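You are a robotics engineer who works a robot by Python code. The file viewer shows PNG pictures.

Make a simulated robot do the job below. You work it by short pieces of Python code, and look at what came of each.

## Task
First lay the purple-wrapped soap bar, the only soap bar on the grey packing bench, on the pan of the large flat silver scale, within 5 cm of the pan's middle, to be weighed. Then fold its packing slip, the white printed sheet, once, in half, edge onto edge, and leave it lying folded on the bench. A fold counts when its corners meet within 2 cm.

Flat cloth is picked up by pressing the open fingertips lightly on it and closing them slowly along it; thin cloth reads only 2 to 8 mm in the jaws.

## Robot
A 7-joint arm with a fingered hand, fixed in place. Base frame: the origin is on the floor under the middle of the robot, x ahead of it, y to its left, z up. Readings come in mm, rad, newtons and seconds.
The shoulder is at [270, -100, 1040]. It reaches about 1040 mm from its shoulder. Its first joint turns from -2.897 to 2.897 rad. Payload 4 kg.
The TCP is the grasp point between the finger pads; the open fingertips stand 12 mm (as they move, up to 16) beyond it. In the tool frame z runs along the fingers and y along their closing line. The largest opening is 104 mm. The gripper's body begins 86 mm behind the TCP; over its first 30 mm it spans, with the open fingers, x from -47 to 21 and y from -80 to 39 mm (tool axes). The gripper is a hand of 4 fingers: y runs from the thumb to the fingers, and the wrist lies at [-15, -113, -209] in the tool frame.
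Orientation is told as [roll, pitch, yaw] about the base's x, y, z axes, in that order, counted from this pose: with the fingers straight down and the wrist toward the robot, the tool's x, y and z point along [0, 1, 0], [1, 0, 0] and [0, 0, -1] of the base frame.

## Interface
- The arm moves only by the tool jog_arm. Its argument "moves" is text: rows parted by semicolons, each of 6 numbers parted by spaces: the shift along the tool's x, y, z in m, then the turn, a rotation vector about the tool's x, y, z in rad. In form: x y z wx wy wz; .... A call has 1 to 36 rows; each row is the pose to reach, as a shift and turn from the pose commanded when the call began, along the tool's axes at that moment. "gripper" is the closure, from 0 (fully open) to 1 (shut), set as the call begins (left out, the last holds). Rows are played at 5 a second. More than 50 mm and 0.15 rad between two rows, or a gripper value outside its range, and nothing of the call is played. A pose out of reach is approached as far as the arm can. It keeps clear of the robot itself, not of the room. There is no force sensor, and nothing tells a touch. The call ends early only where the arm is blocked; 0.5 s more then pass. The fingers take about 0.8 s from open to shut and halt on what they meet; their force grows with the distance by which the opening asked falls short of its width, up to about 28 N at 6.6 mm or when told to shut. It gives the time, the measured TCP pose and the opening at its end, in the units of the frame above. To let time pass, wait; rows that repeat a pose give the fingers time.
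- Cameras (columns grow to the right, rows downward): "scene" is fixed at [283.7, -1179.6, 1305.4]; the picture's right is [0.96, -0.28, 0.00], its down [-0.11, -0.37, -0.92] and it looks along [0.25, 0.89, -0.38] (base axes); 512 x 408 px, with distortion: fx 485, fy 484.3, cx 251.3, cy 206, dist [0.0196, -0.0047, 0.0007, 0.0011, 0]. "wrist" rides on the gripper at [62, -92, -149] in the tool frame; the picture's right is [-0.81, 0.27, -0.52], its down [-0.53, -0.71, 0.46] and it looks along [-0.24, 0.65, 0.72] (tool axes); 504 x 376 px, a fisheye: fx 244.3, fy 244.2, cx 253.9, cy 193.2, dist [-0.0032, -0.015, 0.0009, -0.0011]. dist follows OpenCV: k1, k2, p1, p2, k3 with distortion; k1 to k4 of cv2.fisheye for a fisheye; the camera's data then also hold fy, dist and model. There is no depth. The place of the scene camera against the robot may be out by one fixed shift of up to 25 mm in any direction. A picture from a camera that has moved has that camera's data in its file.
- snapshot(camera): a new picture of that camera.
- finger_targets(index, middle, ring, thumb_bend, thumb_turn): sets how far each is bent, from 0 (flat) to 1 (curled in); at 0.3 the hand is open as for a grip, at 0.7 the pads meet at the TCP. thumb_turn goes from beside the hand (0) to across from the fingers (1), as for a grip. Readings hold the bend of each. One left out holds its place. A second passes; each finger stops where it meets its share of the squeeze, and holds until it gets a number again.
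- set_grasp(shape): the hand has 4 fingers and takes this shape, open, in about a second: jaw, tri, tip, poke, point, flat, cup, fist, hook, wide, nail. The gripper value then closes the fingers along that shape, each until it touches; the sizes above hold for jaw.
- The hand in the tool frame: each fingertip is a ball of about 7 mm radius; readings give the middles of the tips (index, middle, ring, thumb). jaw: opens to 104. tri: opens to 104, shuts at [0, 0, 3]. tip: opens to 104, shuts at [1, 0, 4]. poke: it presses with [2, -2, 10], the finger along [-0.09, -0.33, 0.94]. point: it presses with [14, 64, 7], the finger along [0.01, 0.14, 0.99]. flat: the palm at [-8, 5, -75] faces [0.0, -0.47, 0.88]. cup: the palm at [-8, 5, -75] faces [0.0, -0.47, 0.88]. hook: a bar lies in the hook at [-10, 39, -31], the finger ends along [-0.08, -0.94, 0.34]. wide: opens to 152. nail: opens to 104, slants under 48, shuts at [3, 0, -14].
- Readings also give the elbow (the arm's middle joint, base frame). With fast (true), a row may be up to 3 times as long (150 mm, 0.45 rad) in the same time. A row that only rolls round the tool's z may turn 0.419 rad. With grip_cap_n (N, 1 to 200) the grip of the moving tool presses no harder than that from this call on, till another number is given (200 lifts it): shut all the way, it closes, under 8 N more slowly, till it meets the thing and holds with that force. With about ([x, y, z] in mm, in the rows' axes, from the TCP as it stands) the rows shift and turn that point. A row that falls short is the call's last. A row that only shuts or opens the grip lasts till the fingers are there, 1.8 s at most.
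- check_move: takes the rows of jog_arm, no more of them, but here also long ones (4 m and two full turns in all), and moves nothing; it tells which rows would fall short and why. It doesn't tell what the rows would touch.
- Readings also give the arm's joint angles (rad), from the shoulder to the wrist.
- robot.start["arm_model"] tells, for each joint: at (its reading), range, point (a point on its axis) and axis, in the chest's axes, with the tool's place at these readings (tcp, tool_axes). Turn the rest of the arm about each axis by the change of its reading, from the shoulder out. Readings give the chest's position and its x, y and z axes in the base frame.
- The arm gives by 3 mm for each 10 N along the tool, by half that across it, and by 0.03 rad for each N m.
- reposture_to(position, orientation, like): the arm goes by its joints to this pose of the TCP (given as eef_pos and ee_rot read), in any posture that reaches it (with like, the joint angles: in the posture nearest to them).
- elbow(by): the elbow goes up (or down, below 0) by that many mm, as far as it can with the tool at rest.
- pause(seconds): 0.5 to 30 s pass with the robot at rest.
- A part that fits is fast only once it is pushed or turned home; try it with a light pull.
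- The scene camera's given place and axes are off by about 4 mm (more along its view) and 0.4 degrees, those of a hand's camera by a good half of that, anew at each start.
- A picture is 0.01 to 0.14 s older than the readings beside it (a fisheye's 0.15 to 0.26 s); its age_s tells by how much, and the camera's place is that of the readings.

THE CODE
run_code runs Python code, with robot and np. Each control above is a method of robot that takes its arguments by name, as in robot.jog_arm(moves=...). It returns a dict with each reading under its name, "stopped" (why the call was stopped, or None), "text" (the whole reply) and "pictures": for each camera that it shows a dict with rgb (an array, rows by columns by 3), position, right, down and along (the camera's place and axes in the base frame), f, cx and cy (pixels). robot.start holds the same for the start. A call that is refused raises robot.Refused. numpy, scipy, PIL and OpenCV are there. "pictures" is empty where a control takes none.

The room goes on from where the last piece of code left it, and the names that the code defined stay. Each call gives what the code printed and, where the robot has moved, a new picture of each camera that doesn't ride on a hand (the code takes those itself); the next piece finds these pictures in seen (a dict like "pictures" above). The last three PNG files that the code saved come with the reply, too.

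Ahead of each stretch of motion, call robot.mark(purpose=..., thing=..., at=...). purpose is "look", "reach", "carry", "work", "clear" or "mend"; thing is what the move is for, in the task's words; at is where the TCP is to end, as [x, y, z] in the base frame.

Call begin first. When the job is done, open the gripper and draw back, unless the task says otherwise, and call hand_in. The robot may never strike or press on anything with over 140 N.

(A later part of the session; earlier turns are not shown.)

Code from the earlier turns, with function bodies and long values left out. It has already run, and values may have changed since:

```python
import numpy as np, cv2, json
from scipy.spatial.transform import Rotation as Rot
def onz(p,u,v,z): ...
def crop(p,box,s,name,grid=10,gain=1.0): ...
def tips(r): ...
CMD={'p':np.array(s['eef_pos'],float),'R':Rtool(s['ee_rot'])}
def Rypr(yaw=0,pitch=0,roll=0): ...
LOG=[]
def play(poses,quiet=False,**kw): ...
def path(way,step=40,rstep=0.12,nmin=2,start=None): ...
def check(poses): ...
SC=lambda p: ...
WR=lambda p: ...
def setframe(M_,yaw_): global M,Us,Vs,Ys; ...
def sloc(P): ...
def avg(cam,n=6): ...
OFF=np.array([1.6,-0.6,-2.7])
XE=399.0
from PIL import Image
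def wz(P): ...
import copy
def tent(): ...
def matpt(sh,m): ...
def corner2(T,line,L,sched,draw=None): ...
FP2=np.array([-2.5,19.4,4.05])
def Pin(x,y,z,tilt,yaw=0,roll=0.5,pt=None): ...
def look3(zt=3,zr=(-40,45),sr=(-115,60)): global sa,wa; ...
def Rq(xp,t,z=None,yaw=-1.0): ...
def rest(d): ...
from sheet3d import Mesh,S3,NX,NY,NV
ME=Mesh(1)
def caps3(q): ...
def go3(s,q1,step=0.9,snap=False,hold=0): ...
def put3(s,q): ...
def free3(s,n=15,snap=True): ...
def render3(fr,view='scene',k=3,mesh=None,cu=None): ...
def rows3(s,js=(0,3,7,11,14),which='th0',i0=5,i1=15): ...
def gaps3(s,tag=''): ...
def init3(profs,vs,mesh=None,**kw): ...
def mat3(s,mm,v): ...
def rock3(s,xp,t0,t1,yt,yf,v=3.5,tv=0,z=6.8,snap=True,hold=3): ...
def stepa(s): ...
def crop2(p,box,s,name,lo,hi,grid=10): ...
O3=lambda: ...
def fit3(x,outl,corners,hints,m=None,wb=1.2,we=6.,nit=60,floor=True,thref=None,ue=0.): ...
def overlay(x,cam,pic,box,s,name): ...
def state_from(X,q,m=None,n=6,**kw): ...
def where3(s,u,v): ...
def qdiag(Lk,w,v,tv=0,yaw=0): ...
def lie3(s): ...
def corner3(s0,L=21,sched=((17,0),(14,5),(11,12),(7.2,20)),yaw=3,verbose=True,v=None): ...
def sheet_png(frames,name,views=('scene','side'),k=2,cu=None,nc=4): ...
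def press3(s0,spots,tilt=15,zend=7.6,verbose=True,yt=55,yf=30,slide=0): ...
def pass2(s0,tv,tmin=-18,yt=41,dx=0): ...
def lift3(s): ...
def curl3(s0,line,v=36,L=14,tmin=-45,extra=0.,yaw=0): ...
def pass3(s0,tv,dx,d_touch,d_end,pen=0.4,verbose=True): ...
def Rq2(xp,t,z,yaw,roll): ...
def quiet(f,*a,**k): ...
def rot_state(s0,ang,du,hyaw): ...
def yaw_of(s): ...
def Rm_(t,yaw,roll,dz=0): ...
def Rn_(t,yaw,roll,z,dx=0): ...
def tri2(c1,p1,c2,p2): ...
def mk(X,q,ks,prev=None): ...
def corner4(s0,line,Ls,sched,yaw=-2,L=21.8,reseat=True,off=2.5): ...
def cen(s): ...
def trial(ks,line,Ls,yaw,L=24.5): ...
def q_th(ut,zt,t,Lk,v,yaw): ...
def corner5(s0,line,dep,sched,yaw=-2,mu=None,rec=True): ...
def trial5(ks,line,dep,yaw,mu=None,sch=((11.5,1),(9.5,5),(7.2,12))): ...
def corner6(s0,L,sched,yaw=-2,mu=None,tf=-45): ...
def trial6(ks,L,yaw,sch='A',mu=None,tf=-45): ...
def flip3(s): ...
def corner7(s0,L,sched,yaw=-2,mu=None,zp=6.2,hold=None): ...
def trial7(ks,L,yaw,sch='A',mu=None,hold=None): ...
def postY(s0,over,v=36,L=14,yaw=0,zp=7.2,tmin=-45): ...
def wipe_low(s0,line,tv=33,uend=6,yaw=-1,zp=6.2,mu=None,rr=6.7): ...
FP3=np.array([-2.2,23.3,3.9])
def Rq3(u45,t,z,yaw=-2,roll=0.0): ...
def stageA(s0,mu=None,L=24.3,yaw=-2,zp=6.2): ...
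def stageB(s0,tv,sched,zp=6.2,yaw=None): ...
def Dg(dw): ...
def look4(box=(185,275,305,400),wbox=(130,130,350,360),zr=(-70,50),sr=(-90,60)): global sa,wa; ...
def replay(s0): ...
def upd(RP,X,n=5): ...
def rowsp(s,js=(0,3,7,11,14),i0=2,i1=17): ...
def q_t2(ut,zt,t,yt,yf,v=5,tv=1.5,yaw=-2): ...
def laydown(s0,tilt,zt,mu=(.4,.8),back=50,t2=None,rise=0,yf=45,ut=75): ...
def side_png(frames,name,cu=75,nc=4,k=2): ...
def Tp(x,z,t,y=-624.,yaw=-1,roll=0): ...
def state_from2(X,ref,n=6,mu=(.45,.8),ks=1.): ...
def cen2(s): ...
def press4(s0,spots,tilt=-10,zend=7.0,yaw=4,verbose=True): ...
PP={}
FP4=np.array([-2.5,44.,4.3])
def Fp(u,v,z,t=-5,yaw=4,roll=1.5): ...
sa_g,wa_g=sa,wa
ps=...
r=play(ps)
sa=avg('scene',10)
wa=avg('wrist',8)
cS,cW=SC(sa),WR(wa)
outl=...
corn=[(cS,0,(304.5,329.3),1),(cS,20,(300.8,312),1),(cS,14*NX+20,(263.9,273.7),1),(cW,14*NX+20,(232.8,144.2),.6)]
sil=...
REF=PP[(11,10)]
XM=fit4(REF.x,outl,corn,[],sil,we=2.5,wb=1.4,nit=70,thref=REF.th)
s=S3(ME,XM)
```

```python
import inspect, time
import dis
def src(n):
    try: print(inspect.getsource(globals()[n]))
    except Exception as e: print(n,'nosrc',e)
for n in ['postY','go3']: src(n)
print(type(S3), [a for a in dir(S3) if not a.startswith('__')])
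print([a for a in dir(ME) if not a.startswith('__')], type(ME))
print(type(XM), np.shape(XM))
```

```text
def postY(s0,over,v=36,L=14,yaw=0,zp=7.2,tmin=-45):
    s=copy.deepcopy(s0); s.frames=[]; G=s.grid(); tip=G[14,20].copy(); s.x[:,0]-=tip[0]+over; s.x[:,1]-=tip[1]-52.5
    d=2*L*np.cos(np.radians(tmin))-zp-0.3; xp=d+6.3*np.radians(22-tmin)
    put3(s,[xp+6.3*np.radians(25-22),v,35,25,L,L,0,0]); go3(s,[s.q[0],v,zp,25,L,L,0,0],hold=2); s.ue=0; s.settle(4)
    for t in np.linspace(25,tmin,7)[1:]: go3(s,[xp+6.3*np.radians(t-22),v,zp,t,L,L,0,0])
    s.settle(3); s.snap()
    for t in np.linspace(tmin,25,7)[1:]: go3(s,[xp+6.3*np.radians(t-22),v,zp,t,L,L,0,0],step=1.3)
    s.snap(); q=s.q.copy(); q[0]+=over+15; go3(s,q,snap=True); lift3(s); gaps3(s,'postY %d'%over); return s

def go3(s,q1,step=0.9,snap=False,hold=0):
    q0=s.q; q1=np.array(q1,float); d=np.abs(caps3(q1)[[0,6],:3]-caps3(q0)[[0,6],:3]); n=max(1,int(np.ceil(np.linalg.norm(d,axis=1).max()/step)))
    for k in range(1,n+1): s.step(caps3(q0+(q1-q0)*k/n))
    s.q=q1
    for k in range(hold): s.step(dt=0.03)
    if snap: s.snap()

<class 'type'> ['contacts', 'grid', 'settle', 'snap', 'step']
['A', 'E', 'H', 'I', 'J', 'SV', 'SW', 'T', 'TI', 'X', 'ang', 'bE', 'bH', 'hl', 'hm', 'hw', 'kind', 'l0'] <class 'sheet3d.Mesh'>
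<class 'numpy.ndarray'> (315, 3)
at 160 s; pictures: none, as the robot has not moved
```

```python
r=look4()
print(type(r))
print(CMD)
```

```text
<class 'NoneType'>
{'p': array([ 387.40036728, -618.52355324,  959.9923419 ]), 'R': array([[-0.06973257,  0.98990582, -0.12338488],
       [ 0.99722221,  0.07241892,  0.01741736],
       [ 0.02617695, -0.12182758, -0.99220603]])}
at 160 s; pictures: c2.png, w2.png
```

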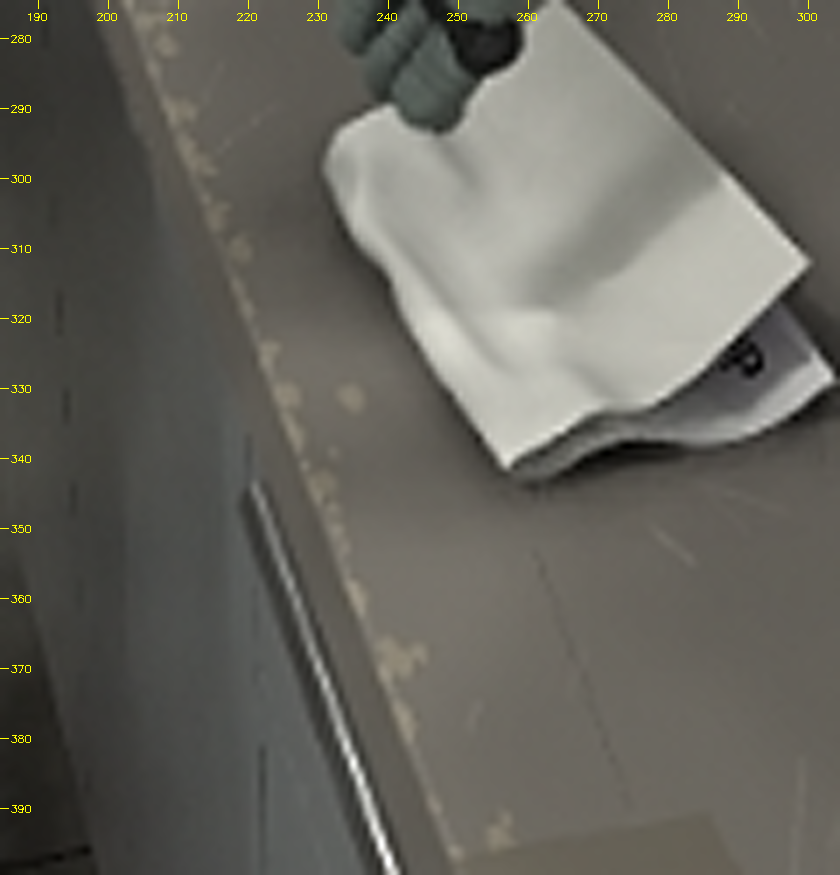

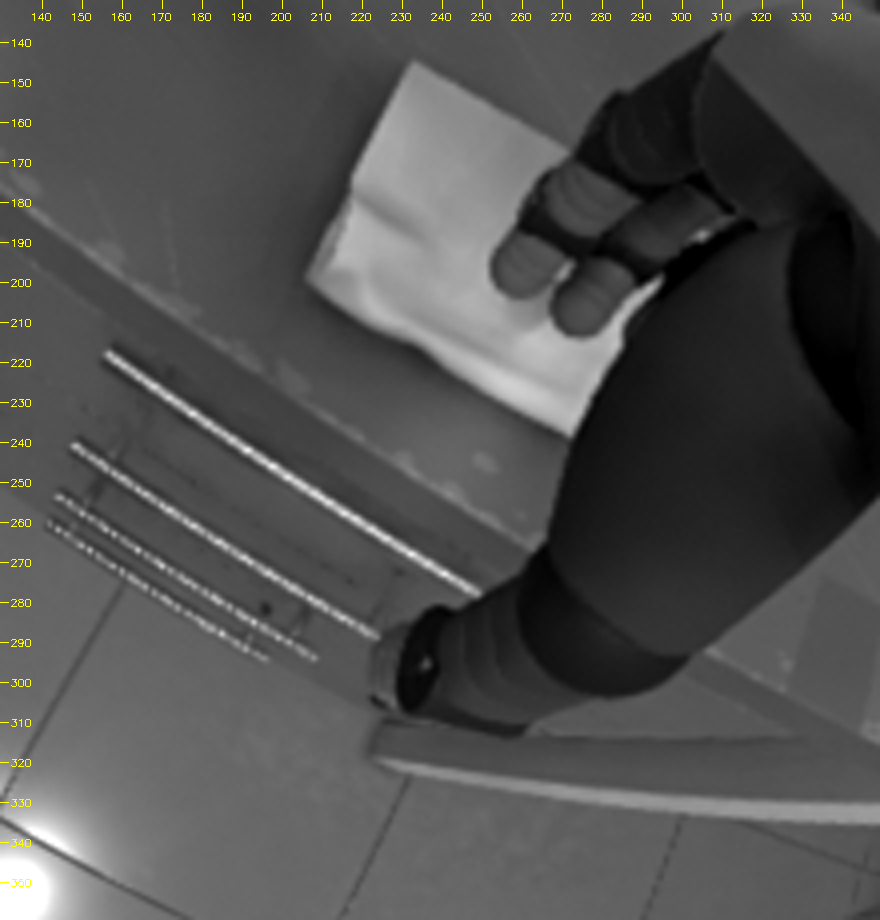

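```python
import sheet3d
t=inspect.getsource(sheet3d); print(t[:t.index('def step')][:4500])
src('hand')
import os; print(os.cpu_count())
t0=time.time()
S0=state_from2(XM,REF); print(time.time()-t0)
rows3(S0,i0=1,i1=19)
S0.snap(); sheet_png(S0.frames,'m.png')
print(FP4,FP3,FP2,OFF,M,XE)
```

```text
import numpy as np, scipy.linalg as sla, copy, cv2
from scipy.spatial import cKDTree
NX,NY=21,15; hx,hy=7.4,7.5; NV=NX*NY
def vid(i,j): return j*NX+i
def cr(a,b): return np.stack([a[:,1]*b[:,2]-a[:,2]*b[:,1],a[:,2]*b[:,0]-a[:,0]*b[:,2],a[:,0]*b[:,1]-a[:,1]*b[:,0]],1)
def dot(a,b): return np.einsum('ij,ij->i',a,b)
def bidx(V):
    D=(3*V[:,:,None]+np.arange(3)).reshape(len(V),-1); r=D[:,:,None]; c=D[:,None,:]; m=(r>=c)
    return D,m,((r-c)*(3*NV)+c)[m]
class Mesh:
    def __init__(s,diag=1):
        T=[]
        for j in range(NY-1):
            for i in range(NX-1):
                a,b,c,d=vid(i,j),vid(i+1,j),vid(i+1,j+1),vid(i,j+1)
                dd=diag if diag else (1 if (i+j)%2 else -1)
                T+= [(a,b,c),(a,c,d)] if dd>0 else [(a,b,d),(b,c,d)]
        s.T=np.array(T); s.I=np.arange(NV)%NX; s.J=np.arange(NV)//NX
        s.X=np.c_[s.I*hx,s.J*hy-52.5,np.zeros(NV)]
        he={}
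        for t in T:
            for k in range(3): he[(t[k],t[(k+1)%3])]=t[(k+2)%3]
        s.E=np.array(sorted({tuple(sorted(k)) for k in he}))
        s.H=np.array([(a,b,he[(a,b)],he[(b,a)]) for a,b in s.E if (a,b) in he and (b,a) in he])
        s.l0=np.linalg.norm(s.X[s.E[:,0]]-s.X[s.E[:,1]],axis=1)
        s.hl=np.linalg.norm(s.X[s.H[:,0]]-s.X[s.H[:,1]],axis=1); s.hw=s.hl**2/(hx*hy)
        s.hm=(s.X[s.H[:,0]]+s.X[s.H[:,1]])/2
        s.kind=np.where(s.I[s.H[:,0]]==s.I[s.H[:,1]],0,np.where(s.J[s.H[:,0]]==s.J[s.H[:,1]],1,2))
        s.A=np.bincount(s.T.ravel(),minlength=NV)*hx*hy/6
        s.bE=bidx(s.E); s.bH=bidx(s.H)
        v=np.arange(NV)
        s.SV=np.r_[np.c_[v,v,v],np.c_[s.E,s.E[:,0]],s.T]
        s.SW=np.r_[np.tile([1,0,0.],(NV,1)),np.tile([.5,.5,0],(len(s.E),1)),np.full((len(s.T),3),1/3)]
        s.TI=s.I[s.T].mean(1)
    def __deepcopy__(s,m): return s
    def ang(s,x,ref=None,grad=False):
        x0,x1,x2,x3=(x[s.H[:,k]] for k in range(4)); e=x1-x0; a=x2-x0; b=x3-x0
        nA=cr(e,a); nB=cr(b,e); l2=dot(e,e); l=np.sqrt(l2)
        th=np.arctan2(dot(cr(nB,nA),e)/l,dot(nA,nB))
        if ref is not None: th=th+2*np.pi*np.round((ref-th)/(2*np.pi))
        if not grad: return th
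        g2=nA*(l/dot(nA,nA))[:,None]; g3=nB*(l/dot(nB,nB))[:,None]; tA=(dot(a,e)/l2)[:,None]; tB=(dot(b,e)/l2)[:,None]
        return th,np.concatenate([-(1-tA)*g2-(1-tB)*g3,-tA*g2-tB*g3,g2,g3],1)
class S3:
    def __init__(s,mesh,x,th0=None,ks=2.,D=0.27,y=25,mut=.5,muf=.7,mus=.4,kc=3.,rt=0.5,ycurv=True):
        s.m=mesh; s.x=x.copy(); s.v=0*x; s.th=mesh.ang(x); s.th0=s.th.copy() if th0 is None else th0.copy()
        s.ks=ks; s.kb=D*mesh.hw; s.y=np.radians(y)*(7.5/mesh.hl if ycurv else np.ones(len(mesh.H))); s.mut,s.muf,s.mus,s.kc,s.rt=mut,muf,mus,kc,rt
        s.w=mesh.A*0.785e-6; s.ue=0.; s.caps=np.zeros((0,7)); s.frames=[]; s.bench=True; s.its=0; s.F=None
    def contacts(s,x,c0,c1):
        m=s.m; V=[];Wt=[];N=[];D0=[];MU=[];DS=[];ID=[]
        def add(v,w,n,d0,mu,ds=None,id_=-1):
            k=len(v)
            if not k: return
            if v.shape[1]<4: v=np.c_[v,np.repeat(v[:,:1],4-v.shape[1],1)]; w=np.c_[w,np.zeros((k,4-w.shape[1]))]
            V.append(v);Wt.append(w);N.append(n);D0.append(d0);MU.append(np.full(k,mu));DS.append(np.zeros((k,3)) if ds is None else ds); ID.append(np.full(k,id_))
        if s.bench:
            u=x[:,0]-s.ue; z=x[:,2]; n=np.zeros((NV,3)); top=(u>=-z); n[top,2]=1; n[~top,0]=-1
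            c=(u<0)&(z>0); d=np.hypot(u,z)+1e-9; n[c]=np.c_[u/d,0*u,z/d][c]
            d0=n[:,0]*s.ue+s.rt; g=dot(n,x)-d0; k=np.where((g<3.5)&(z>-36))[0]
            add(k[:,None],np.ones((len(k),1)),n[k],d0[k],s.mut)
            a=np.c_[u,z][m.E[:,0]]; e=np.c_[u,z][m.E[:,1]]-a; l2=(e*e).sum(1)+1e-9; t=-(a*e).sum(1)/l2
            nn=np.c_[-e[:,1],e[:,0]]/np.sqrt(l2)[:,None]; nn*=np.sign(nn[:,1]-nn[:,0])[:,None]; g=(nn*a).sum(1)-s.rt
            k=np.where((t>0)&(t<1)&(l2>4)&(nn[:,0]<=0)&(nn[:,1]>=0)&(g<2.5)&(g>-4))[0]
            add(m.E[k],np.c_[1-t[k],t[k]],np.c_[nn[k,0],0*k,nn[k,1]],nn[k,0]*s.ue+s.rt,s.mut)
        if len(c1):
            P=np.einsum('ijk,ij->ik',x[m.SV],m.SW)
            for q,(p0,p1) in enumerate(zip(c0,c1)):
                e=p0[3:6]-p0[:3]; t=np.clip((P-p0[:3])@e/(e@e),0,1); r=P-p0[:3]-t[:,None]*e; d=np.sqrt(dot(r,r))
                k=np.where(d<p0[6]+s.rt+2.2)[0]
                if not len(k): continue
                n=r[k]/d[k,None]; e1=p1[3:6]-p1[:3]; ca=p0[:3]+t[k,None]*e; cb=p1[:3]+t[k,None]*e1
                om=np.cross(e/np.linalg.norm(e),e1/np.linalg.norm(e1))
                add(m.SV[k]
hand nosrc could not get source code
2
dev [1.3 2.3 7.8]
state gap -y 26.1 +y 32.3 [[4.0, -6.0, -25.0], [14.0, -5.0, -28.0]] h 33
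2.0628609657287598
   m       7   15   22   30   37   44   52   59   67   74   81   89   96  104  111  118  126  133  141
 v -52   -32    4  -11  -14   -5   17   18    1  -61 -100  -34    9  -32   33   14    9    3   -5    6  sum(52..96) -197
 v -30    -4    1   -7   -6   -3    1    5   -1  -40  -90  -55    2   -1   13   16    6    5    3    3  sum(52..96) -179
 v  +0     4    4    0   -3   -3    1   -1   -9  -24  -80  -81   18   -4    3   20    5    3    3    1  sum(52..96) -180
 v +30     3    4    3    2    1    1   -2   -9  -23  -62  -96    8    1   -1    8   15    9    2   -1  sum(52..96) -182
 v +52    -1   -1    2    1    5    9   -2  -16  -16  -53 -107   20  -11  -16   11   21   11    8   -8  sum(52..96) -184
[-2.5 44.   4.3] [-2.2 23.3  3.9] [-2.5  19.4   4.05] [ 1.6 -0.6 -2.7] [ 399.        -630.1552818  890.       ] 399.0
at 160 s; pictures: m.png
```

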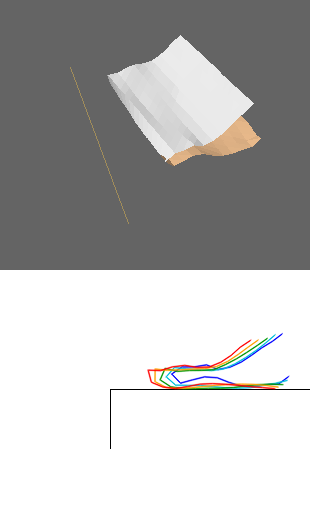

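```python
im=np.clip(sa['rgb']*1.15,0,255).astype(np.uint8); Image.fromarray(cv2.resize(im,None,fx=2.4,fy=2.4,interpolation=cv2.INTER_CUBIC)).save('full.png')
print(LOG[-1]['text'][:1500])
for j in robot.start['arm_model'] if isinstance(robot.start['arm_model'],list) else [robot.start['arm_model']]: print(j)
```

```text
t: 160.0
eef_pos: [385.8, -616.8, 960.7]
ee_rot: [0.022, 0.121, 0.071]
width: 72.1
shape: jaw
bend: [0.42, 0.42, 0.42, 0.43, 0.99]
fingertips: [[5.6, 43.5, 4.0], [-10.8, 43.5, 3.4], [-27.2, 44.0, 0.3], [0.2, -44.0, 2.9]]
joint angles: [1.623, 0.478, 0.136, 1.805, 0.576, 0.965, -1.92]
elbow: [263.1, -330.2, 1400.5]
joints allow a turn about the tool's z of: [5.061, -2.443]
chest position: [271.2, -2.2, 1038.7]
chest axes: [[1.0, -0.0001, -0.0013], [0.0001, 1.0, 0.0021], [0.0013, -0.0021, 1.0]]
{'at': [2.00643, 0.20752, -0.00122, 1.89647, 0.58905, 1.38282, -2.22425], 'range': [[-2.86234, 2.86234], [-1.46608, 2.05949], [-2.56563, 2.56563], [0.03491, 2.56563], [-2.86234, 2.86234], [-2.00713, 2.00713], [-3.00197, 3.00197]], 'point': [[-1.0, -98.5, -142.9], [-1.1, -98.3, 1.1], [-12.3, -121.8, 125.6], [-55.0, -212.3, 407.9], [-107.4, -324.6, 381.4], [-200.5, -524.4, 251.7], [-158.3, -524.5, 195.9]], 'axis': [[0.0011, -0.0017, -1.0], [0.9066, -0.422, 0.0017], [-0.088, -0.1851, 0.9788], [0.9061, -0.4231, 0.0015], [-0.3639, -0.7812, -0.5073], [0.6335, -0.6069, 0.48], [0.6027, -0.0019, -0.7979]], 'slides': [False, False, False, False, False, False, False], 'tcp': [-86.8, -509.9, 42.6], 'tool_axes': [[0.0, 1.0, -0.0024], [1.0, 0.0, 0.0011], [0.0011, -0.0024, -1.0]]}
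at 160 s; pictures: full.png
```

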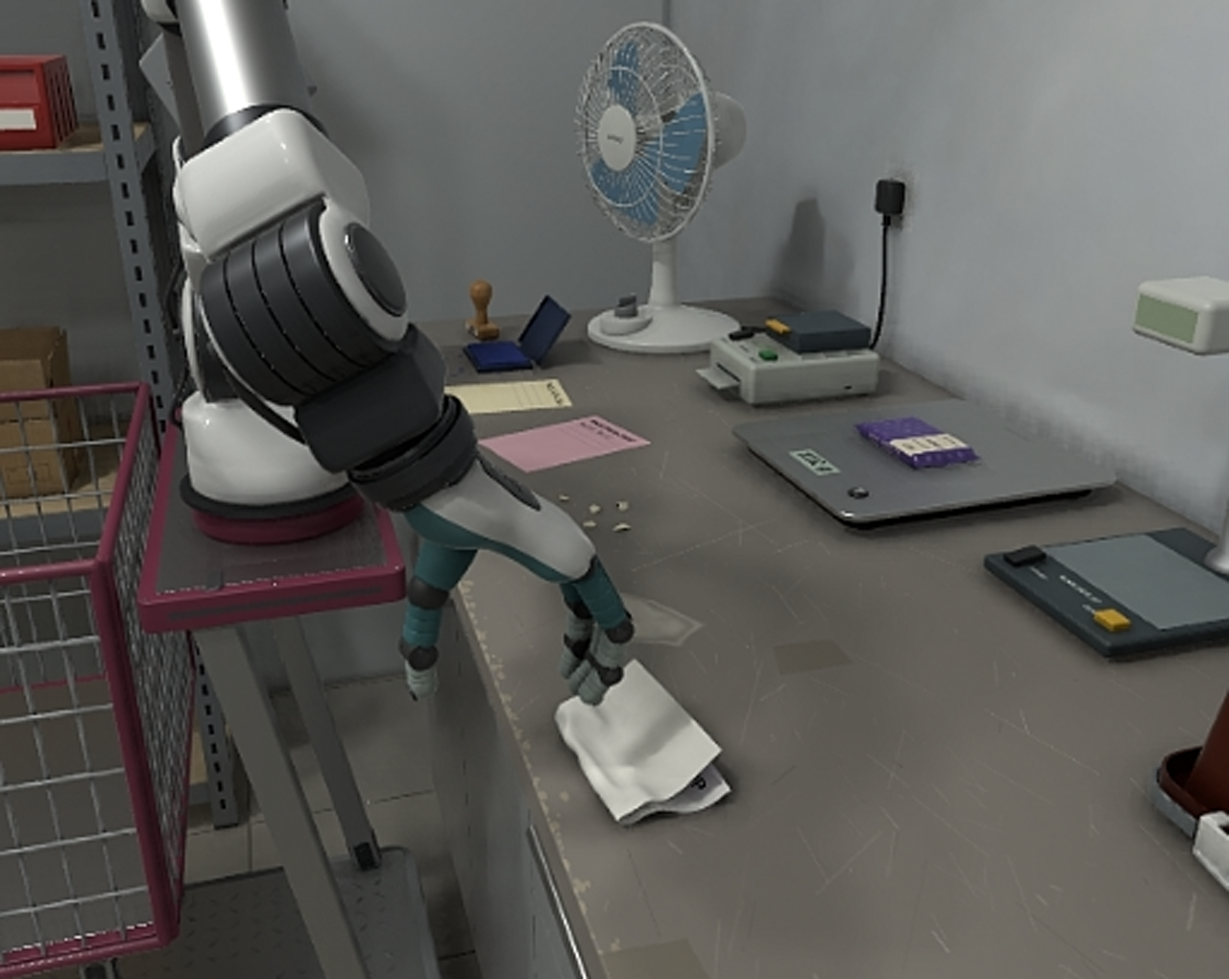

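```python
def rot2(s0,ang):
    s=copy.deepcopy(s0); s.frames=[]; Rz=Rot.from_euler('z',ang,degrees=True).as_matrix(); c=s.x.mean(0)*[1,1,0]; s.x=(s.x-c)@Rz.T+c; s.v*=0; return s
def prof(s,js=(0,7,14)):
    G=s.grid()
    for j in js:
        d=np.diff(G[j],axis=0); h=np.degrees(np.arctan2(d[:,2],np.hypot(d[:,0],d[:,1])))
        print(' j%2d top slopes(81..148)'%j,h[11:].round().astype(int).tolist(),' bottom(74..0)',(-h[:10][::-1]).round().astype(int).tolist())
def align(s0,skew=0):
    # free edges toward -u; mean top free edge parallel to bench edge (+skew)
    G=s0.grid(); d=G[14,16]-G[0,16]; a=np.degrees(np.arctan2(d[1],d[0])); return rot2(s0,-90-a+skew)
def edge2l(s0,mat,v,L=14,zp=7.9,tmin=-45,cl=1.6,skew=0,t0=25,back=True,verbose=True):
    s=align(s0,skew); s.ue=-1000; G=s.grid()
    s.x[:,1]-=G[7,16,1]; j=(52.5-v)/7.5; jm=-v    # material v coordinate is reversed after the half turn
    s.x[:,0]-=mat3(s,mat,np.clip(jm,-52,52))[0]
    d=2*L*np.cos(np.radians(tmin))-6.6-cl; xp=d+6.3*np.radians(22-tmin)
    Q=lambda t,z:[xp+6.3*np.radians(t-22),v,z,t,L,L,0,0]
    put3(s,Q(t0,45)); go3(s,Q(t0,zp),hold=2); s.ue=0; s.settle(4); s.snap()
    for t in np.linspace(t0,tmin,7)[1:]: go3(s,Q(t,zp))
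    s.settle(3); s.snap()
    for t in np.linspace(tmin,t0,7)[1:]: go3(s,Q(t,zp),step=1.3)
    s.snap(); s.ue=-1000; s.settle(4); q=s.q.copy(); q[2]=40; go3(s,q,step=1.3); free3(s,20)
    if verbose: gaps3(s,'edge mat %d v %d'%(mat,v)); prof(s)
    return s
prof(S0)
t0=time.time(); A1=edge2l(S0,115,-30); print(time.time()-t0)
fr=[(x,c,0) for x,c,u in A1.frames]; side_png(fr,'m.png',cu=10)
```

```text
j 0 top slopes(81..148) [1, 9, -22, 11, 24, 33, 36, 31, 37]  bottom(74..0) [-46, 15, 14, -4, -21, -17, -2, 8, 4, 36]
 j 7 top slopes(81..148) [-14, 4, 1, 3, 23, 28, 31, 33, 35]  bottom(74..0) [-33, -9, 0, 1, 0, 3, 7, 7, 2, -2]
 j14 top slopes(81..148) [-2, 17, 7, -9, 2, 22, 33, 41, 33]  bottom(74..0) [-22, -7, 9, 11, 2, -3, -4, -6, -5, -4]
edge mat 115 v -30 gap -y 7.6 +y 10.7 [[2.0, 6.0, -5.0], [-7.0, 6.0, -6.0]] h 15
 j 0 top slopes(81..148) [0, 6, -25, -1, 3, 3, 1, -6, -1]  bottom(74..0) [-44, 16, 15, -2, -17, -12, -1, 9, -11, 20]
 j 7 top slopes(81..148) [-14, 5, 2, 5, 21, -12, -7, -5, -4]  bottom(74..0) [-29, -1, 8, 12, 13, 1, 3, 0, -12, -16]
 j14 top slopes(81..148) [-8, 17, 13, 0, 5, -36, -18, -5, -11]  bottom(74..0) [-7, 3, 18, 24, 18, -24, -5, -20, -17, -16]
6.858346223831177
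at 160 s; pictures: m.png
```

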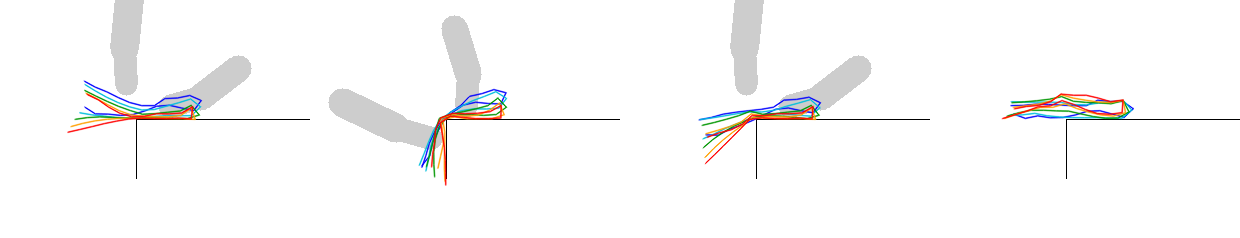

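```python
def variant(s0,ks=1.,y=25,mus=.4):
    s=copy.deepcopy(s0); s.ks=ks; s.mus=mus; s.y=s0.y*y/25; return s
RES={}
t0=time.time()
for key in [(1,115,0,1.6),(1,111,-10,1.6),(1,118,-10,1.6),(1,115,-10,4),(0.2,115,0,1.6),(0.2,115,-15,1.6),(0.2,115,-30,1.6)]:
    ks,mat,v,cl=key
    s,o=quiet(edge2l,variant(S0,ks),mat,v,cl=cl); RES[key]=s; print(key,o,flush=True)
print(time.time()-t0)
```

```text
(1, 115, 0, 1.6) edge mat 115 v 0 gap -y 6.2 +y 9.9 [[1.0, 5.0, -4.0], [-7.0, 5.0, -5.0]] h 14
 j 0 top slopes(81..148) [11, 19, -13, 13, -8, -9, -10, -17, -12]  bottom(74..0) [-31, 30, 30, 10, -12, -18, -14, -5, -19, 14]
 j 7 top slopes(81..148) [-9, 10, 8, 14, 8, -26, -17, -14, -12]  bottom(74..0) [-9, 11, 19, 20, 21, -18, -11, -10, -15, -18]
 j14 top slopes(81..148) [-3, 20, 10, -7, -1, -13, -10, -5, -15]  bottom(74..0) [-2, 11, 25, 25, 11, -14, -16, -18, -16, -15]

(1, 111, -10, 1.6) edge mat 111 v -10 gap -y 7.0 +y 10.4 [[1.0, 5.0, -5.0], [-8.0, 6.0, -4.0]] h 14
 j 0 top slopes(81..148) [10, 18, -16, 7, -8, -6, -7, -13, -9]  bottom(74..0) [-37, 24, 25, 6, -13, -15, -8, 0, -18, 16]
 j 7 top slopes(81..148) [-8, 11, 12, 20, -7, -20, -13, -10, -9]  bottom(74..0) [-9, 9, 18, 18, 11, -11, -8, -8, -12, -16]
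 j14 top slopes(81..148) [-3, 22, 15, -2, -15, -19, -11, -4, -13]  bottom(74..0) [-1, 11, 25, 25, -2, -12, -13, -14, -12, -11]

(1, 118, -10, 1.6) edge mat 118 v -10 gap -y 9.6 +y 10.6 [[1.0, 5.0, -8.0], [-6.0, 5.0, -7.0]] h 14
 j 0 top slopes(81..148) [7, 14, -19, 8, 11, 1, -2, -10, -5]  bottom(74..0) [-39, 21, 22, 5, -12, -11, -9, -4, -11, 18]
 j 7 top slopes(81..148) [-10, 8, 5, 9, 25, -17, -13, -8, -7]  bottom(74..0) [-16, 7, 16, 17, 17, 0, -8, -5, -20, -23]
 j14 top slopes(81..148) [-2, 20, 12, -4, 6, -19, -12, -4, -13]  bottom(74..0) [-4, 9, 24, 27, 19, -12, -13, -23, -21, -19]

(1, 115, -10, 4) edge mat 115 v -10 gap -y 6.9 +y 9.7 [[2.0, 5.0, -4.0], [-6.0, 6.0, -5.0]] h 12
 j 0 top slopes(81..148) [-3, 4, -27, -1, 3, 2, 1, -6, -1]  bottom(74..0) [-47, 14, 14, -3, -18, -14, -2, 8, -7, 25]
 j 7 top slopes(81..148) [-19, -1, -3, 2, 16, -16, -7, -4, -3]  bottom(74..0) [-28, -5, 4, 7, 10, -9, 6, 8, -8, -13]
 j14 top slopes(81..148) [-12, 11, 3, -13, -3, -15, -8, 0, -9]  bottom(74..0) [-13, 0, 15, 17, 5, -21, 13, -14, -14, -13]

(0.2, 115, 0, 1.6) edge mat 115 v 0 gap -y 7.1 +y 12.5 [[1.0, 6.0, -4.0], [-7.0, 6.0, -9.0]] h 13
 j 0 top slopes(81..148) [7, 16, -22, 6, -5, -3, -3, -9, -3]  bottom(74..0) [-36, 27, 28, 6, -17, -21, -11, -2, -8, 24]
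 j 7 top slopes(81..148) [-11, 8, 5, 12, 7, -19, -10, -6, -4]  bottom(74..0) [-15, 4, 13, 16, 19, -17, -8, -6, -10, -14]
 j14 top slopes(81..148) [-3, 19, 7, -12, -5, -8, -3, 2, -7]  bottom(74..0) [-7, 7, 23, 24, 10, -13, -15, -18, -16, -16]

(0.2, 115, -15, 1.6) edge mat 115 v -15 gap -y 6.4 +y 10.4 [[2.0, 5.0, -3.0], [-6.0, 5.0, -7.0]] h 13
 j 0 top slopes(81..148) [2, 8, -30, -3, 2, 2, 1, -6, -1]  bottom(74..0) [-41, 21, 21, 0, -21, -18, -5, 4, -2, 29]
 j 7 top slopes(81..148) [-14, 5, 2, 9, 15, -16, -8, -5, -3]  bottom(74..0) [-23, 0, 9, 12, 15, -9, -4, -3, -7, -11]
 j14 top slopes(81..148) [-7, 19, 8, -9, 1, -20, -11, -2, -10]  bottom(74..0) [-7, 5, 21, 26, 18, -19, -18, -18, -16, -16]

(0.2, 115, -30, 1.6) edge mat 115 v -30 gap -y 6.9 +y 10.2 [[2.0, 6.0, -3.0], [-7.0, 6.0, -4.0]] h 13
 j 0 top slopes(81..148) [-3, 4, -34, -6, 1, 3, 3, -4, 1]  bottom(74..0) [-44, 17, 17, -4, -26, -21, -5, 5, 0, 31]
 j 7 top slopes(81..148) [-16, 2, -1, 0, 16, -10, -6, -4, -2]  bottom(74..0) [-32, -4, 4, 6, 6, -1, 0, 0, -4, -8]
 j14 top slopes(81..148) [-9, 17, 9, -6, 4, -34, -17, -4, -10]  bottom(74..0) [-9, 2, 18, 24, 19, -22, -20, -13, -12, -11]

48.96852993965149
at 160 s; pictures: none, as the robot has not moved
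```

```python
G=S0.grid(); d=G[14,16]-G[0,16]; print('line yaw',np.degrees(np.arctan2(-d[0],d[1])), 'pin',mat3(S0,94,10).round(1))
def fullop(s0,mat=94,vm=10,yaw0=-172,zp=7.4,L=14,tmin=-45,cl=2.0,t0=25):
    s=copy.deepcopy(s0); s.frames=[]; s.ue=0; p=mat3(s,mat,vm)
    put3(s,[p[0],p[1],45,t0,L,L,0,yaw0]); go3(s,[p[0],p[1],zp,t0,L,L,0,yaw0],hold=2,snap=True); print('F',s.F.round(2)); gaps3(s,'pinned')
    d=2*L*np.cos(np.radians(tmin))-6.6-cl; xp=d+6.3*np.radians(22-tmin)
    Q=lambda t,z:[xp+6.3*np.radians(t-22),p[1],z,t,L,L,0,0]
    q0=s.q.copy(); q1=np.array(Q(t0,zp))
    for a in np.linspace(0,1,61)[1:]: go3(s,q0+(q1-q0)*a,step=0.7)
    s.settle(3); s.snap(); gaps3(s,'turned'); G=s.grid(); print('yaw',np.degrees(np.arctan2(*(G[14,16]-G[0,16])[:2]*[1,-1])).round(1),'mat113',mat3(s,113,vm).round(1),'tips',G[[0,14],20].round(0).tolist())
    for t in np.linspace(t0,tmin,7)[1:]: go3(s,Q(t,zp))
    s.settle(3); s.snap()
    for t in np.linspace(tmin,t0,7)[1:]: go3(s,Q(t,zp),step=1.3)
    s.snap(); gaps3(s,'rocked'); q=s.q.copy(); q[0]+=55; go3(s,q,snap=True); gaps3(s,'slid'); q[2]=40; go3(s,q,step=1.3); free3(s,20); gaps3(s,'end'); prof(s); return s
t0=time.time(); B1=fullop(S0); print(time.time()-t0)
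side_png(B1.frames,'m.png',cu=30,nc=3)
FP5=np.array([-2.5,14.,4.1])
def Gp(u,v,z,t,yaw,roll=1.0): 
    R=Rot.from_euler('z',yaw,degrees=True).as_matrix()@Rot.from_euler('x',roll,degrees=True).as_matrix()@Rot.from_euler('y',t,degrees=True).as_matrix()@Rypr(0)
    return (np.array([XE+u,M[1]+v,890+z])-R@FP5+OF5,R)
OF5=CMD['p']-np.array(LOG[-1]['eef_pos']); print(OF5)
way=[Gp(36,13,75,12,-40),Gp(42,14,78,18,-90),Gp(46,14,70,22,-135),Gp(47,14,55,25,-172)]
ps=path(way,step=40,rstep=0.13); print(len(ps)); check(ps)
```

```text
line yaw 10.383436195721245 pin [42.1 14.7 11.2]
F [1.59 0.   2.4  0.   0.89 0.   0.   0.  ]
pinned gap -y 16.1 +y 21.8 [[1.0, -8.0, -14.0], [14.0, -7.0, -15.0]] h 21
turned gap -y 37.9 +y 39.9 [[21.0, 23.0, -21.0], [-14.0, 32.0, -19.0]] h 27
yaw -7.1 mat113 [ 0.4 12.2  2. ] tips [[-25.0, 74.0, 27.0], [-37.0, -27.0, 11.0]]
rocked gap -y 30.2 +y 36.1 [[21.0, 20.0, -9.0], [-7.0, 29.0, -20.0]] h 22
slid gap -y 10.2 +y 20.6 [[-8.0, 7.0, -1.0], [-17.0, 8.0, -7.0]] h 13
end gap -y 9.2 +y 20.4 [[-0.0, 9.0, 1.0], [-15.0, 12.0, -5.0]] h 16
 j 0 top slopes(81..148) [-15, 0, -28, 2, 6, 1, 0, -6, -2]  bottom(74..0) [-32, 10, 26, 2, -17, -13, 0, 9, 3, 34]
 j 7 top slopes(81..148) [-27, -1, 2, 13, 13, -23, -8, -4, -3]  bottom(74..0) [-16, -3, 4, 6, 9, 14, 2, -1, -4, -7]
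 j14 top slopes(81..148) [22, 38, 6, -9, -11, -23, -15, -6, -12]  bottom(74..0) [4, 7, -1, -2, -10, -11, -9, -8, -5, -4]
18.149171590805054
[ 1.60036728 -1.72355324 -0.7076581 ]
24
every row is in reach
fingertips at the last pose, as now bent (base frame): [[422.0, -629.0, 933.0], [418.0, -612.0, 933.0], [415.0, -596.0, 936.0], [499.0, -611.0, 971.0]]
at 160 s; pictures: scene, m.png
```

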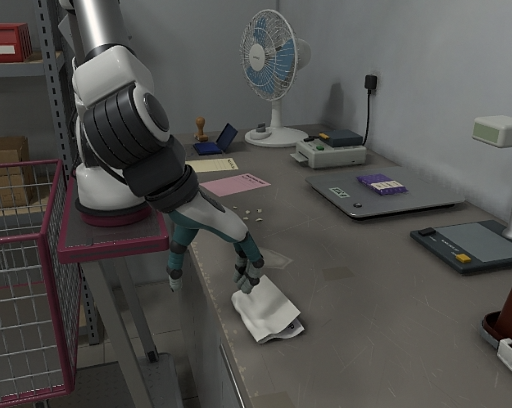

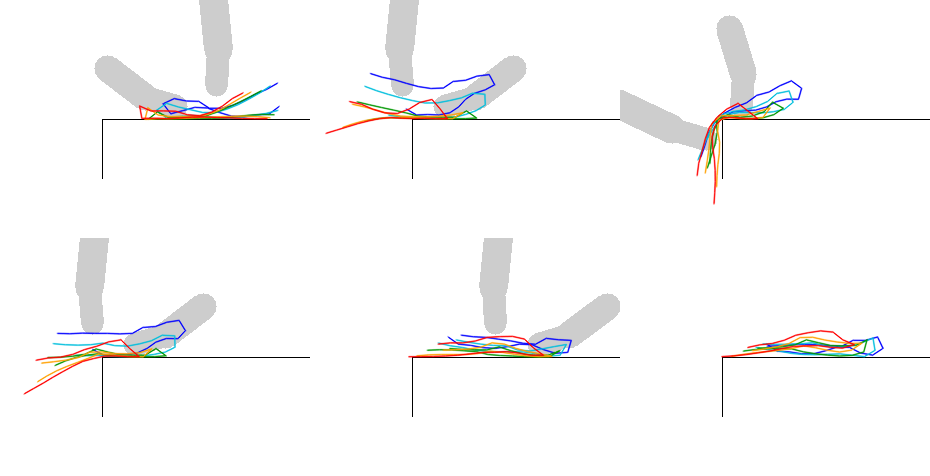

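```python
def tentop(s0,vm=5,m0=84,m1=139,close=12,zp=7.8,zt=8.2,yaw=10,tilt=0):
    s=copy.deepcopy(s0); s.frames=[]; s.ue=-1000; a=mat3(s,m0,vm); e=np.array([np.cos(np.radians(yaw)),np.sin(np.radians(yaw))])
    Lh=(m1-m0)/2; f=a[:2]+e*2*Lh
    put3(s,[f[0],f[1],50,tilt,Lh,Lh,0,yaw]); go3(s,[f[0],f[1],zp,tilt,Lh,Lh,0,yaw],hold=2,snap=True)
    f2=f-e*close; L2=Lh-close/2
    go3(s,[f2[0],f2[1],zp,tilt,L2,L2,0,yaw],step=0.5,hold=2,snap=True)
    go3(s,[f2[0],f2[1],45,tilt,L2,L2,0,yaw],step=1.2); free3(s,20); gaps3(s,'tent v%d c%d'%(vm,close)); prof(s); return s
t0=time.time(); fr=[]
for vm,cl in ((5,10),(5,18),(25,14)):
    s=tentop(S0,vm,close=cl); fr+=[(x,c,0) for x,c,u in s.frames]
print(time.time()-t0); side_png(fr,'m.png',cu=60,nc=3)
```

```text
tent v5 c10 gap -y 17.3 +y 18.9 [[-0.0, -6.0, -16.0], [9.0, -5.0, -16.0]] h 23
 j 0 top slopes(81..148) [-8, 1, -30, 2, 15, 24, 26, 22, 27]  bottom(74..0) [-58, 9, 12, -5, -22, -17, -2, 9, 5, 36]
 j 7 top slopes(81..148) [-19, -3, -7, -6, 14, 18, 22, 24, 26]  bottom(74..0) [-27, -9, 0, 1, 1, 4, 7, 7, 2, -3]
 j14 top slopes(81..148) [-22, 4, -3, -18, -7, 13, 24, 32, 24]  bottom(74..0) [-20, -4, 11, 12, 2, -3, -5, -7, -6, -5]
tent v5 c18 gap -y 15.6 +y 16.9 [[-1.0, -6.0, -14.0], [8.0, -6.0, -14.0]] h 21
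 j 0 top slopes(81..148) [-8, 1, -31, 1, 13, 21, 24, 19, 24]  bottom(74..0) [-58, 9, 12, -5, -22, -17, -2, 9, 5, 36]
 j 7 top slopes(81..148) [-18, -2, -5, -12, 10, 15, 19, 21, 23]  bottom(74..0) [-26, -9, 0, 1, 1, 4, 7, 7, 2, -3]
 j14 top slopes(81..148) [-21, 4, -3, -19, -10, 9, 20, 28, 20]  bottom(74..0) [-20, -4, 10, 12, 2, -3, -5, -7, -6, -5]
tent v25 c14 gap -y 18.7 +y 16.7 [[-0.0, -5.0, -18.0], [6.0, -5.0, -15.0]] h 25
 j 0 top slopes(81..148) [-6, 2, -30, 2, 15, 23, 26, 21, 27]  bottom(74..0) [-52, 8, 9, -7, -24, -18, -3, 8, 4, 37]
 j 7 top slopes(81..148) [-20, -3, -7, -6, 13, 18, 21, 24, 25]  bottom(74..0) [-42, -8, 2, 3, 2, 4, 7, 7, 2, -2]
 j14 top slopes(81..148) [-20, 12, 5, -16, -7, 12, 23, 31, 23]  bottom(74..0) [-6, 0, 12, 11, 1, -4, -5, -6, -5, -4]
12.135981321334839
at 160 s; pictures: m.png
```

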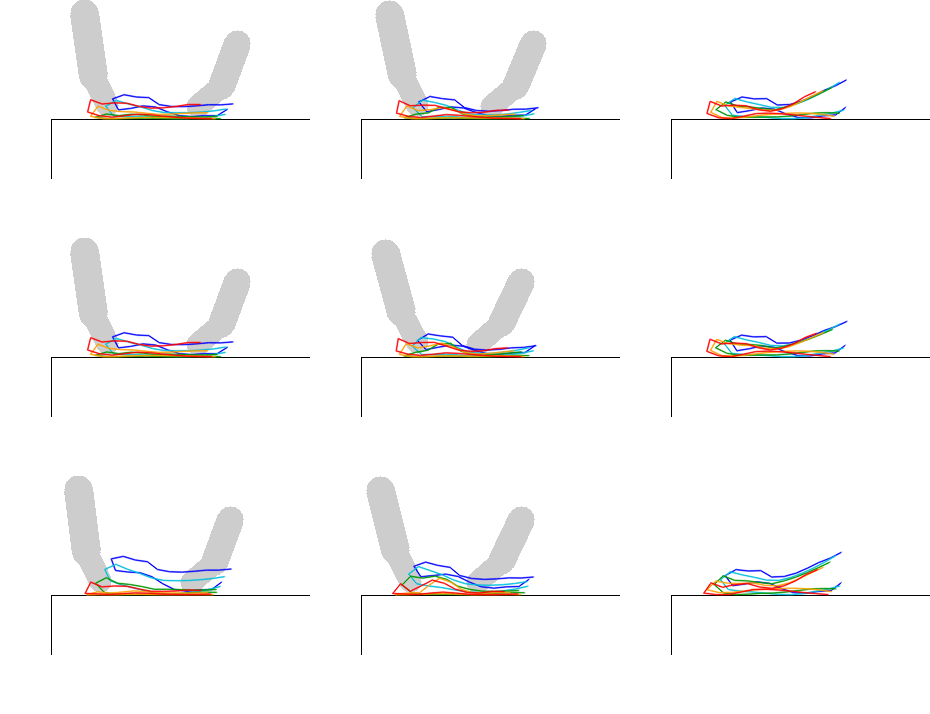

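```python
def cage(s0,D=72,zf=7.8,tilt=5,vm=0,yaw0=-171,D0=96,rot=171,uend=None,mus=None):
    s=copy.deepcopy(s0); s.frames=[]; s.ue=0; G=s.grid()
    e=np.array([np.cos(np.radians(yaw0+180)),np.sin(np.radians(yaw0+180))]); j=int(round((vm+52.5)/7.5))
    i=7+np.argmin(G[j,7:14,:2]@e); f=G[j,i,:2]; c=f-e*6.8+e*D/2
    Q=lambda c,D,z,yw:[c[0]+D/2*np.cos(np.radians(yw)),c[1]+D/2*np.sin(np.radians(yw)),z,tilt,D/2,D/2,0,yw]
    put3(s,Q(c,D0,45,yaw0)); go3(s,Q(c,D0,zf,yaw0),step=1.5,snap=True); go3(s,Q(c,D,zf,yaw0),step=0.6,hold=3,snap=True); print('F',s.F.round(3)); gaps3(s,'caged')
    c1=c.copy() 
    if uend is not None: c1[0]=uend
    for a in np.linspace(0,1,91)[1:]: go3(s,Q(c+(c1-c)*a,D,zf,yaw0+rot*a),step=1.2)
    s.settle(3); s.snap(); print('F',s.F.round(3)); go3(s,Q(c1,D0,zf,yaw0+rot),step=1.0); go3(s,Q(c1,D0,45,yaw0+rot),step=2); free3(s,12)
    gaps3(s,'cage D%d'%D); G=s.grid(); print('yaw',np.degrees(np.arctan2(*(G[0,16]-G[14,16])[:2]*[-1,1])).round(1),'tips',G[[0,14],20].round(0).tolist(),'c',c.round(1)); return s
t0=time.time(); fr=[]
for D in (74,66):
    s=cage(S0,D); fr+=s.frames
print(time.time()-t0); side_png(fr,'m.png',cu=60,nc=4)
```

```text
F [0.008 0.    0.    0.    0.    0.    0.005 0.   ]
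caged gap -y 26.7 +y 32.3 [[4.0, -6.0, -26.0], [15.0, -5.0, -28.0]] h 33
F [0.002 0.    0.    0.    0.    0.    0.    0.002]
cage D74 gap -y 26.1 +y 32.3 [[-2.0, 7.0, -25.0], [-12.0, 9.0, -28.0]] h 33
yaw -5.0 tips [[29.0, 64.0, 33.0], [20.0, -41.0, 29.0]] c [58.8  6.6]
F [0.045 0.    0.    0.    0.    0.    0.01  0.031]
caged gap -y 29.6 +y 28.9 [[11.0, -6.0, -27.0], [16.0, -5.0, -23.0]] h 34
F [0.001 0.    0.    0.    0.    0.    0.    0.008]
cage D66 gap -y 26.1 +y 32.5 [[-2.0, 7.0, -25.0], [-12.0, 9.0, -29.0]] h 33
yaw -6.3 tips [[19.0, 49.0, 33.0], [7.0, -55.0, 29.0]] c [54.8  6. ]
21.38839554786682
at 160 s; pictures: m.png
```

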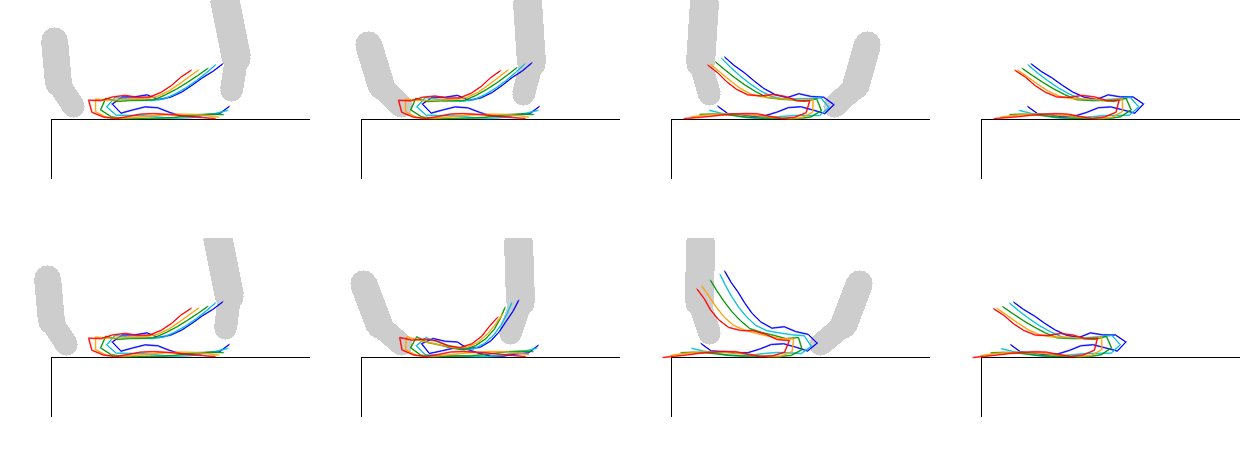

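```python
def Hp(u,v,z,t,yaw,roll=0.):
    R=Rot.from_euler('z',yaw,degrees=True).as_matrix()@Rot.from_euler('x',roll,degrees=True).as_matrix()@Rot.from_euler('y',t,degrees=True).as_matrix()@Rypr(0)
    return (np.array([XE+u,M[1]+v,890+z])+OF5,R)
def loct(r): return (tips(r)-O3()).round(1).tolist()
way=[Hp(8,11,74,6,-40),Hp(30,9,75,5,-85),Hp(48,7,72,5,-130),Hp(57,6,62,5,-171)]
ps=path(way,step=40,rstep=0.135); print(len(ps)); check(ps)
robot.mark(purpose='mend',thing='packing slip',at=[XE+57,M[1]+6,952])
r=play(ps)
print(loct(r))
sa=avg('scene',5); wa=avg('wrist',4); crop(sa,(200,240,320,365),7,'c2.png',grid=10,gain=1.15); crop2(wa,(130,110,370,340),4,'w2.png',10,200)
```

```text
23
every row is in reach
fingertips at the last pose, as now bent (base frame): [[415.0, -637.0, 945.0], [412.0, -620.0, 945.0], [409.0, -605.0, 949.0], [501.0, -618.0, 953.0]]
{'t': 164.9, 'eef_pos': [455.2, -624.8, 951.8], 'ee_rot': [0.004, 0.081, -2.983], 'width': 72.1, 'bend': [0.42, 0.42, 0.42, 0.43, 0.99], 'stopped': None}
 tips [[413.6, -637.1, 944.3], [411.0, -621.0, 944.8], [407.6, -604.9, 947.8], [498.8, -618.0, 952.5]] 
 q [0.236, 1.103, -1.442, 1.735, 0.583, 1.154, 1.253] cmd [ 457.6 -625.9  951.3]
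[[14.6, -7.0, 54.3], [12.0, 9.2, 54.8], [8.6, 25.3, 57.8], [99.8, 12.1, 62.5]]
at 165 s; pictures: scene, c2.png, w2.png
```

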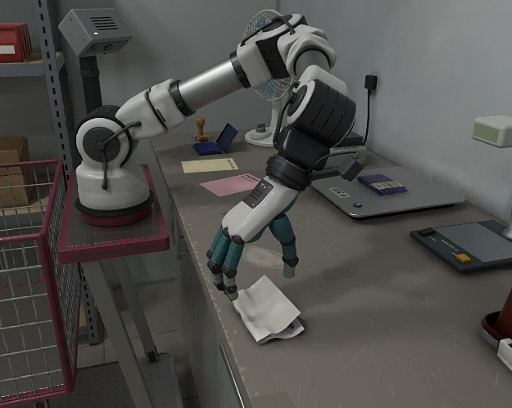

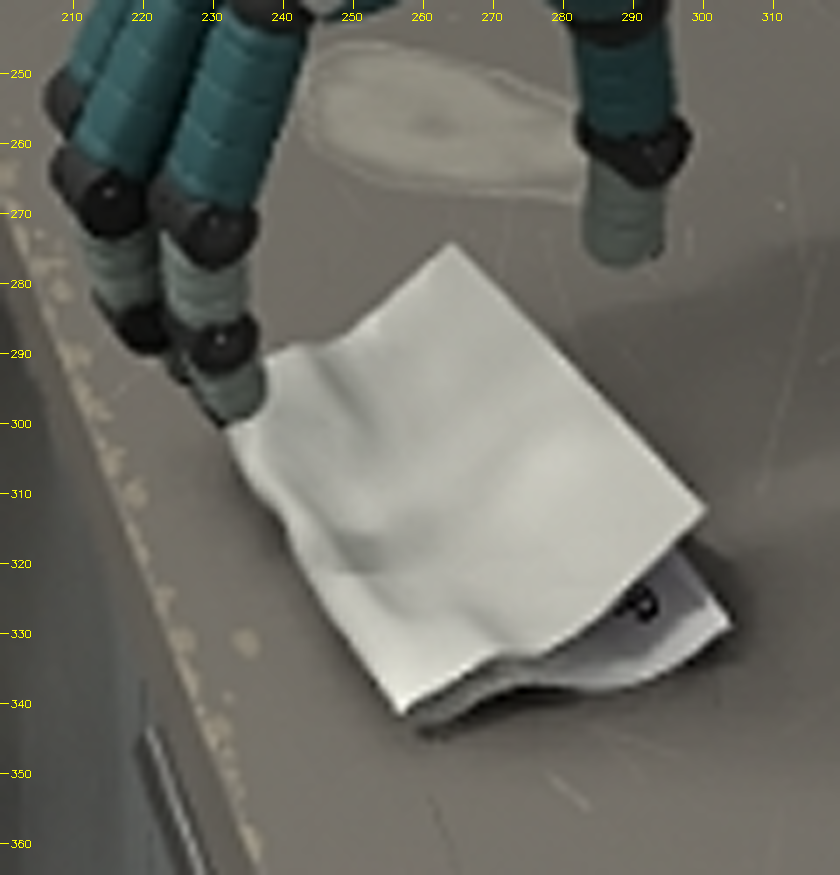

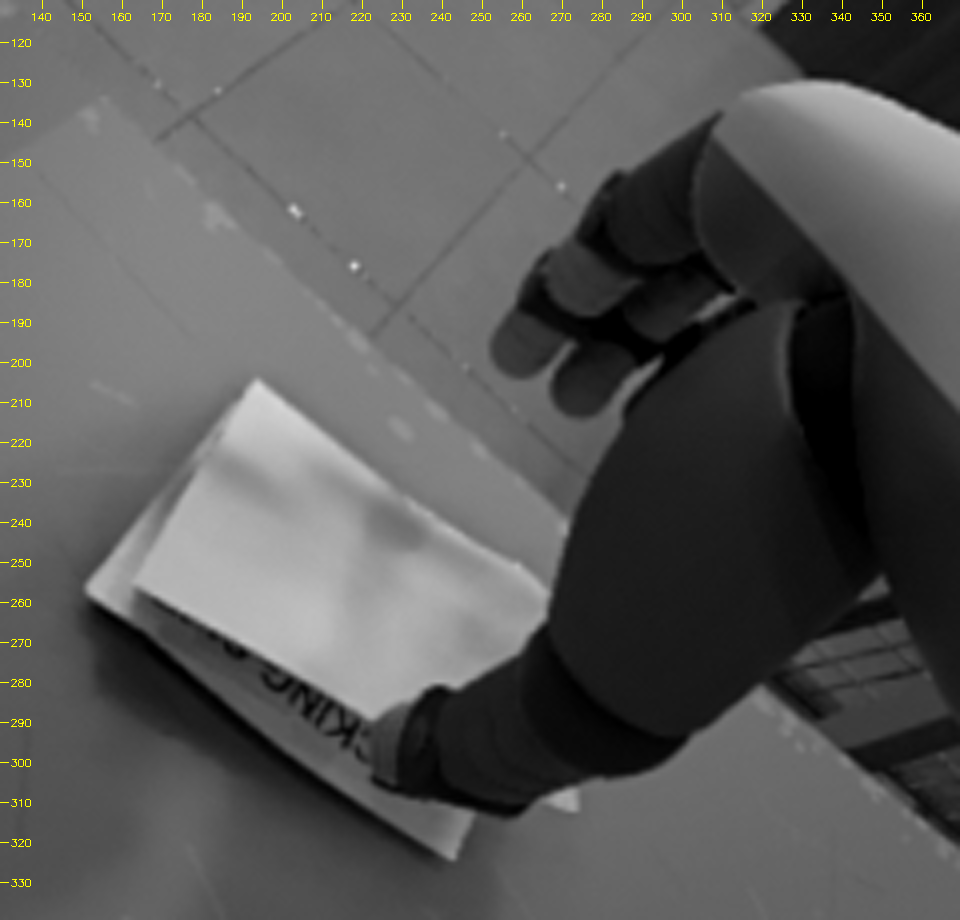

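```python
cs,cw=SC(sa),WR(wa)
for n,a,b in (('top-y',(300.3,312.3),(162.5,256)),('bot-y',(304,329),(150.3,257)),('top+y',(264,274),(274.2,312.3)),('fold-y',(256.8,341.8),(193.7,204))): print(n,tri2(cs,a,cw,b))
for z in (1,5,10,15):
    print(z,(onz(cw,243.3,324.6,890+z)-O3()).round(1))
print(XM.reshape(NY,NX,3)[[0,0,14,14],[0,20,0,20]].round(1))
overlay(XM,cw,wa,np.array((130,170,330,340)),5,'w2.png')
WV1=(sa,wa)
```

```text
top-y (array([ 99.7, -36.5,  30.5]), np.float64(1.6))
bot-y (array([102.4, -43.9,   8.1]), np.float64(2.6))
top+y (array([82.6, 69.5, 31.8]), np.float64(0.5))
fold-y (array([ 34.8, -44.4,   3.1]), np.float64(4.7))
1 [100.9  63.1   1. ]
5 [101.7  61.2   5. ]
10 [102.7  58.8  10. ]
15 [103.6  56.4  15. ]
[[104.4 -44.    7. ]
 [ 99.8 -39.6  32.7]
 [ 96.3  60.2   7.5]
 [ 80.9  63.7  36.7]]
at 165 s; pictures: w2.png
```

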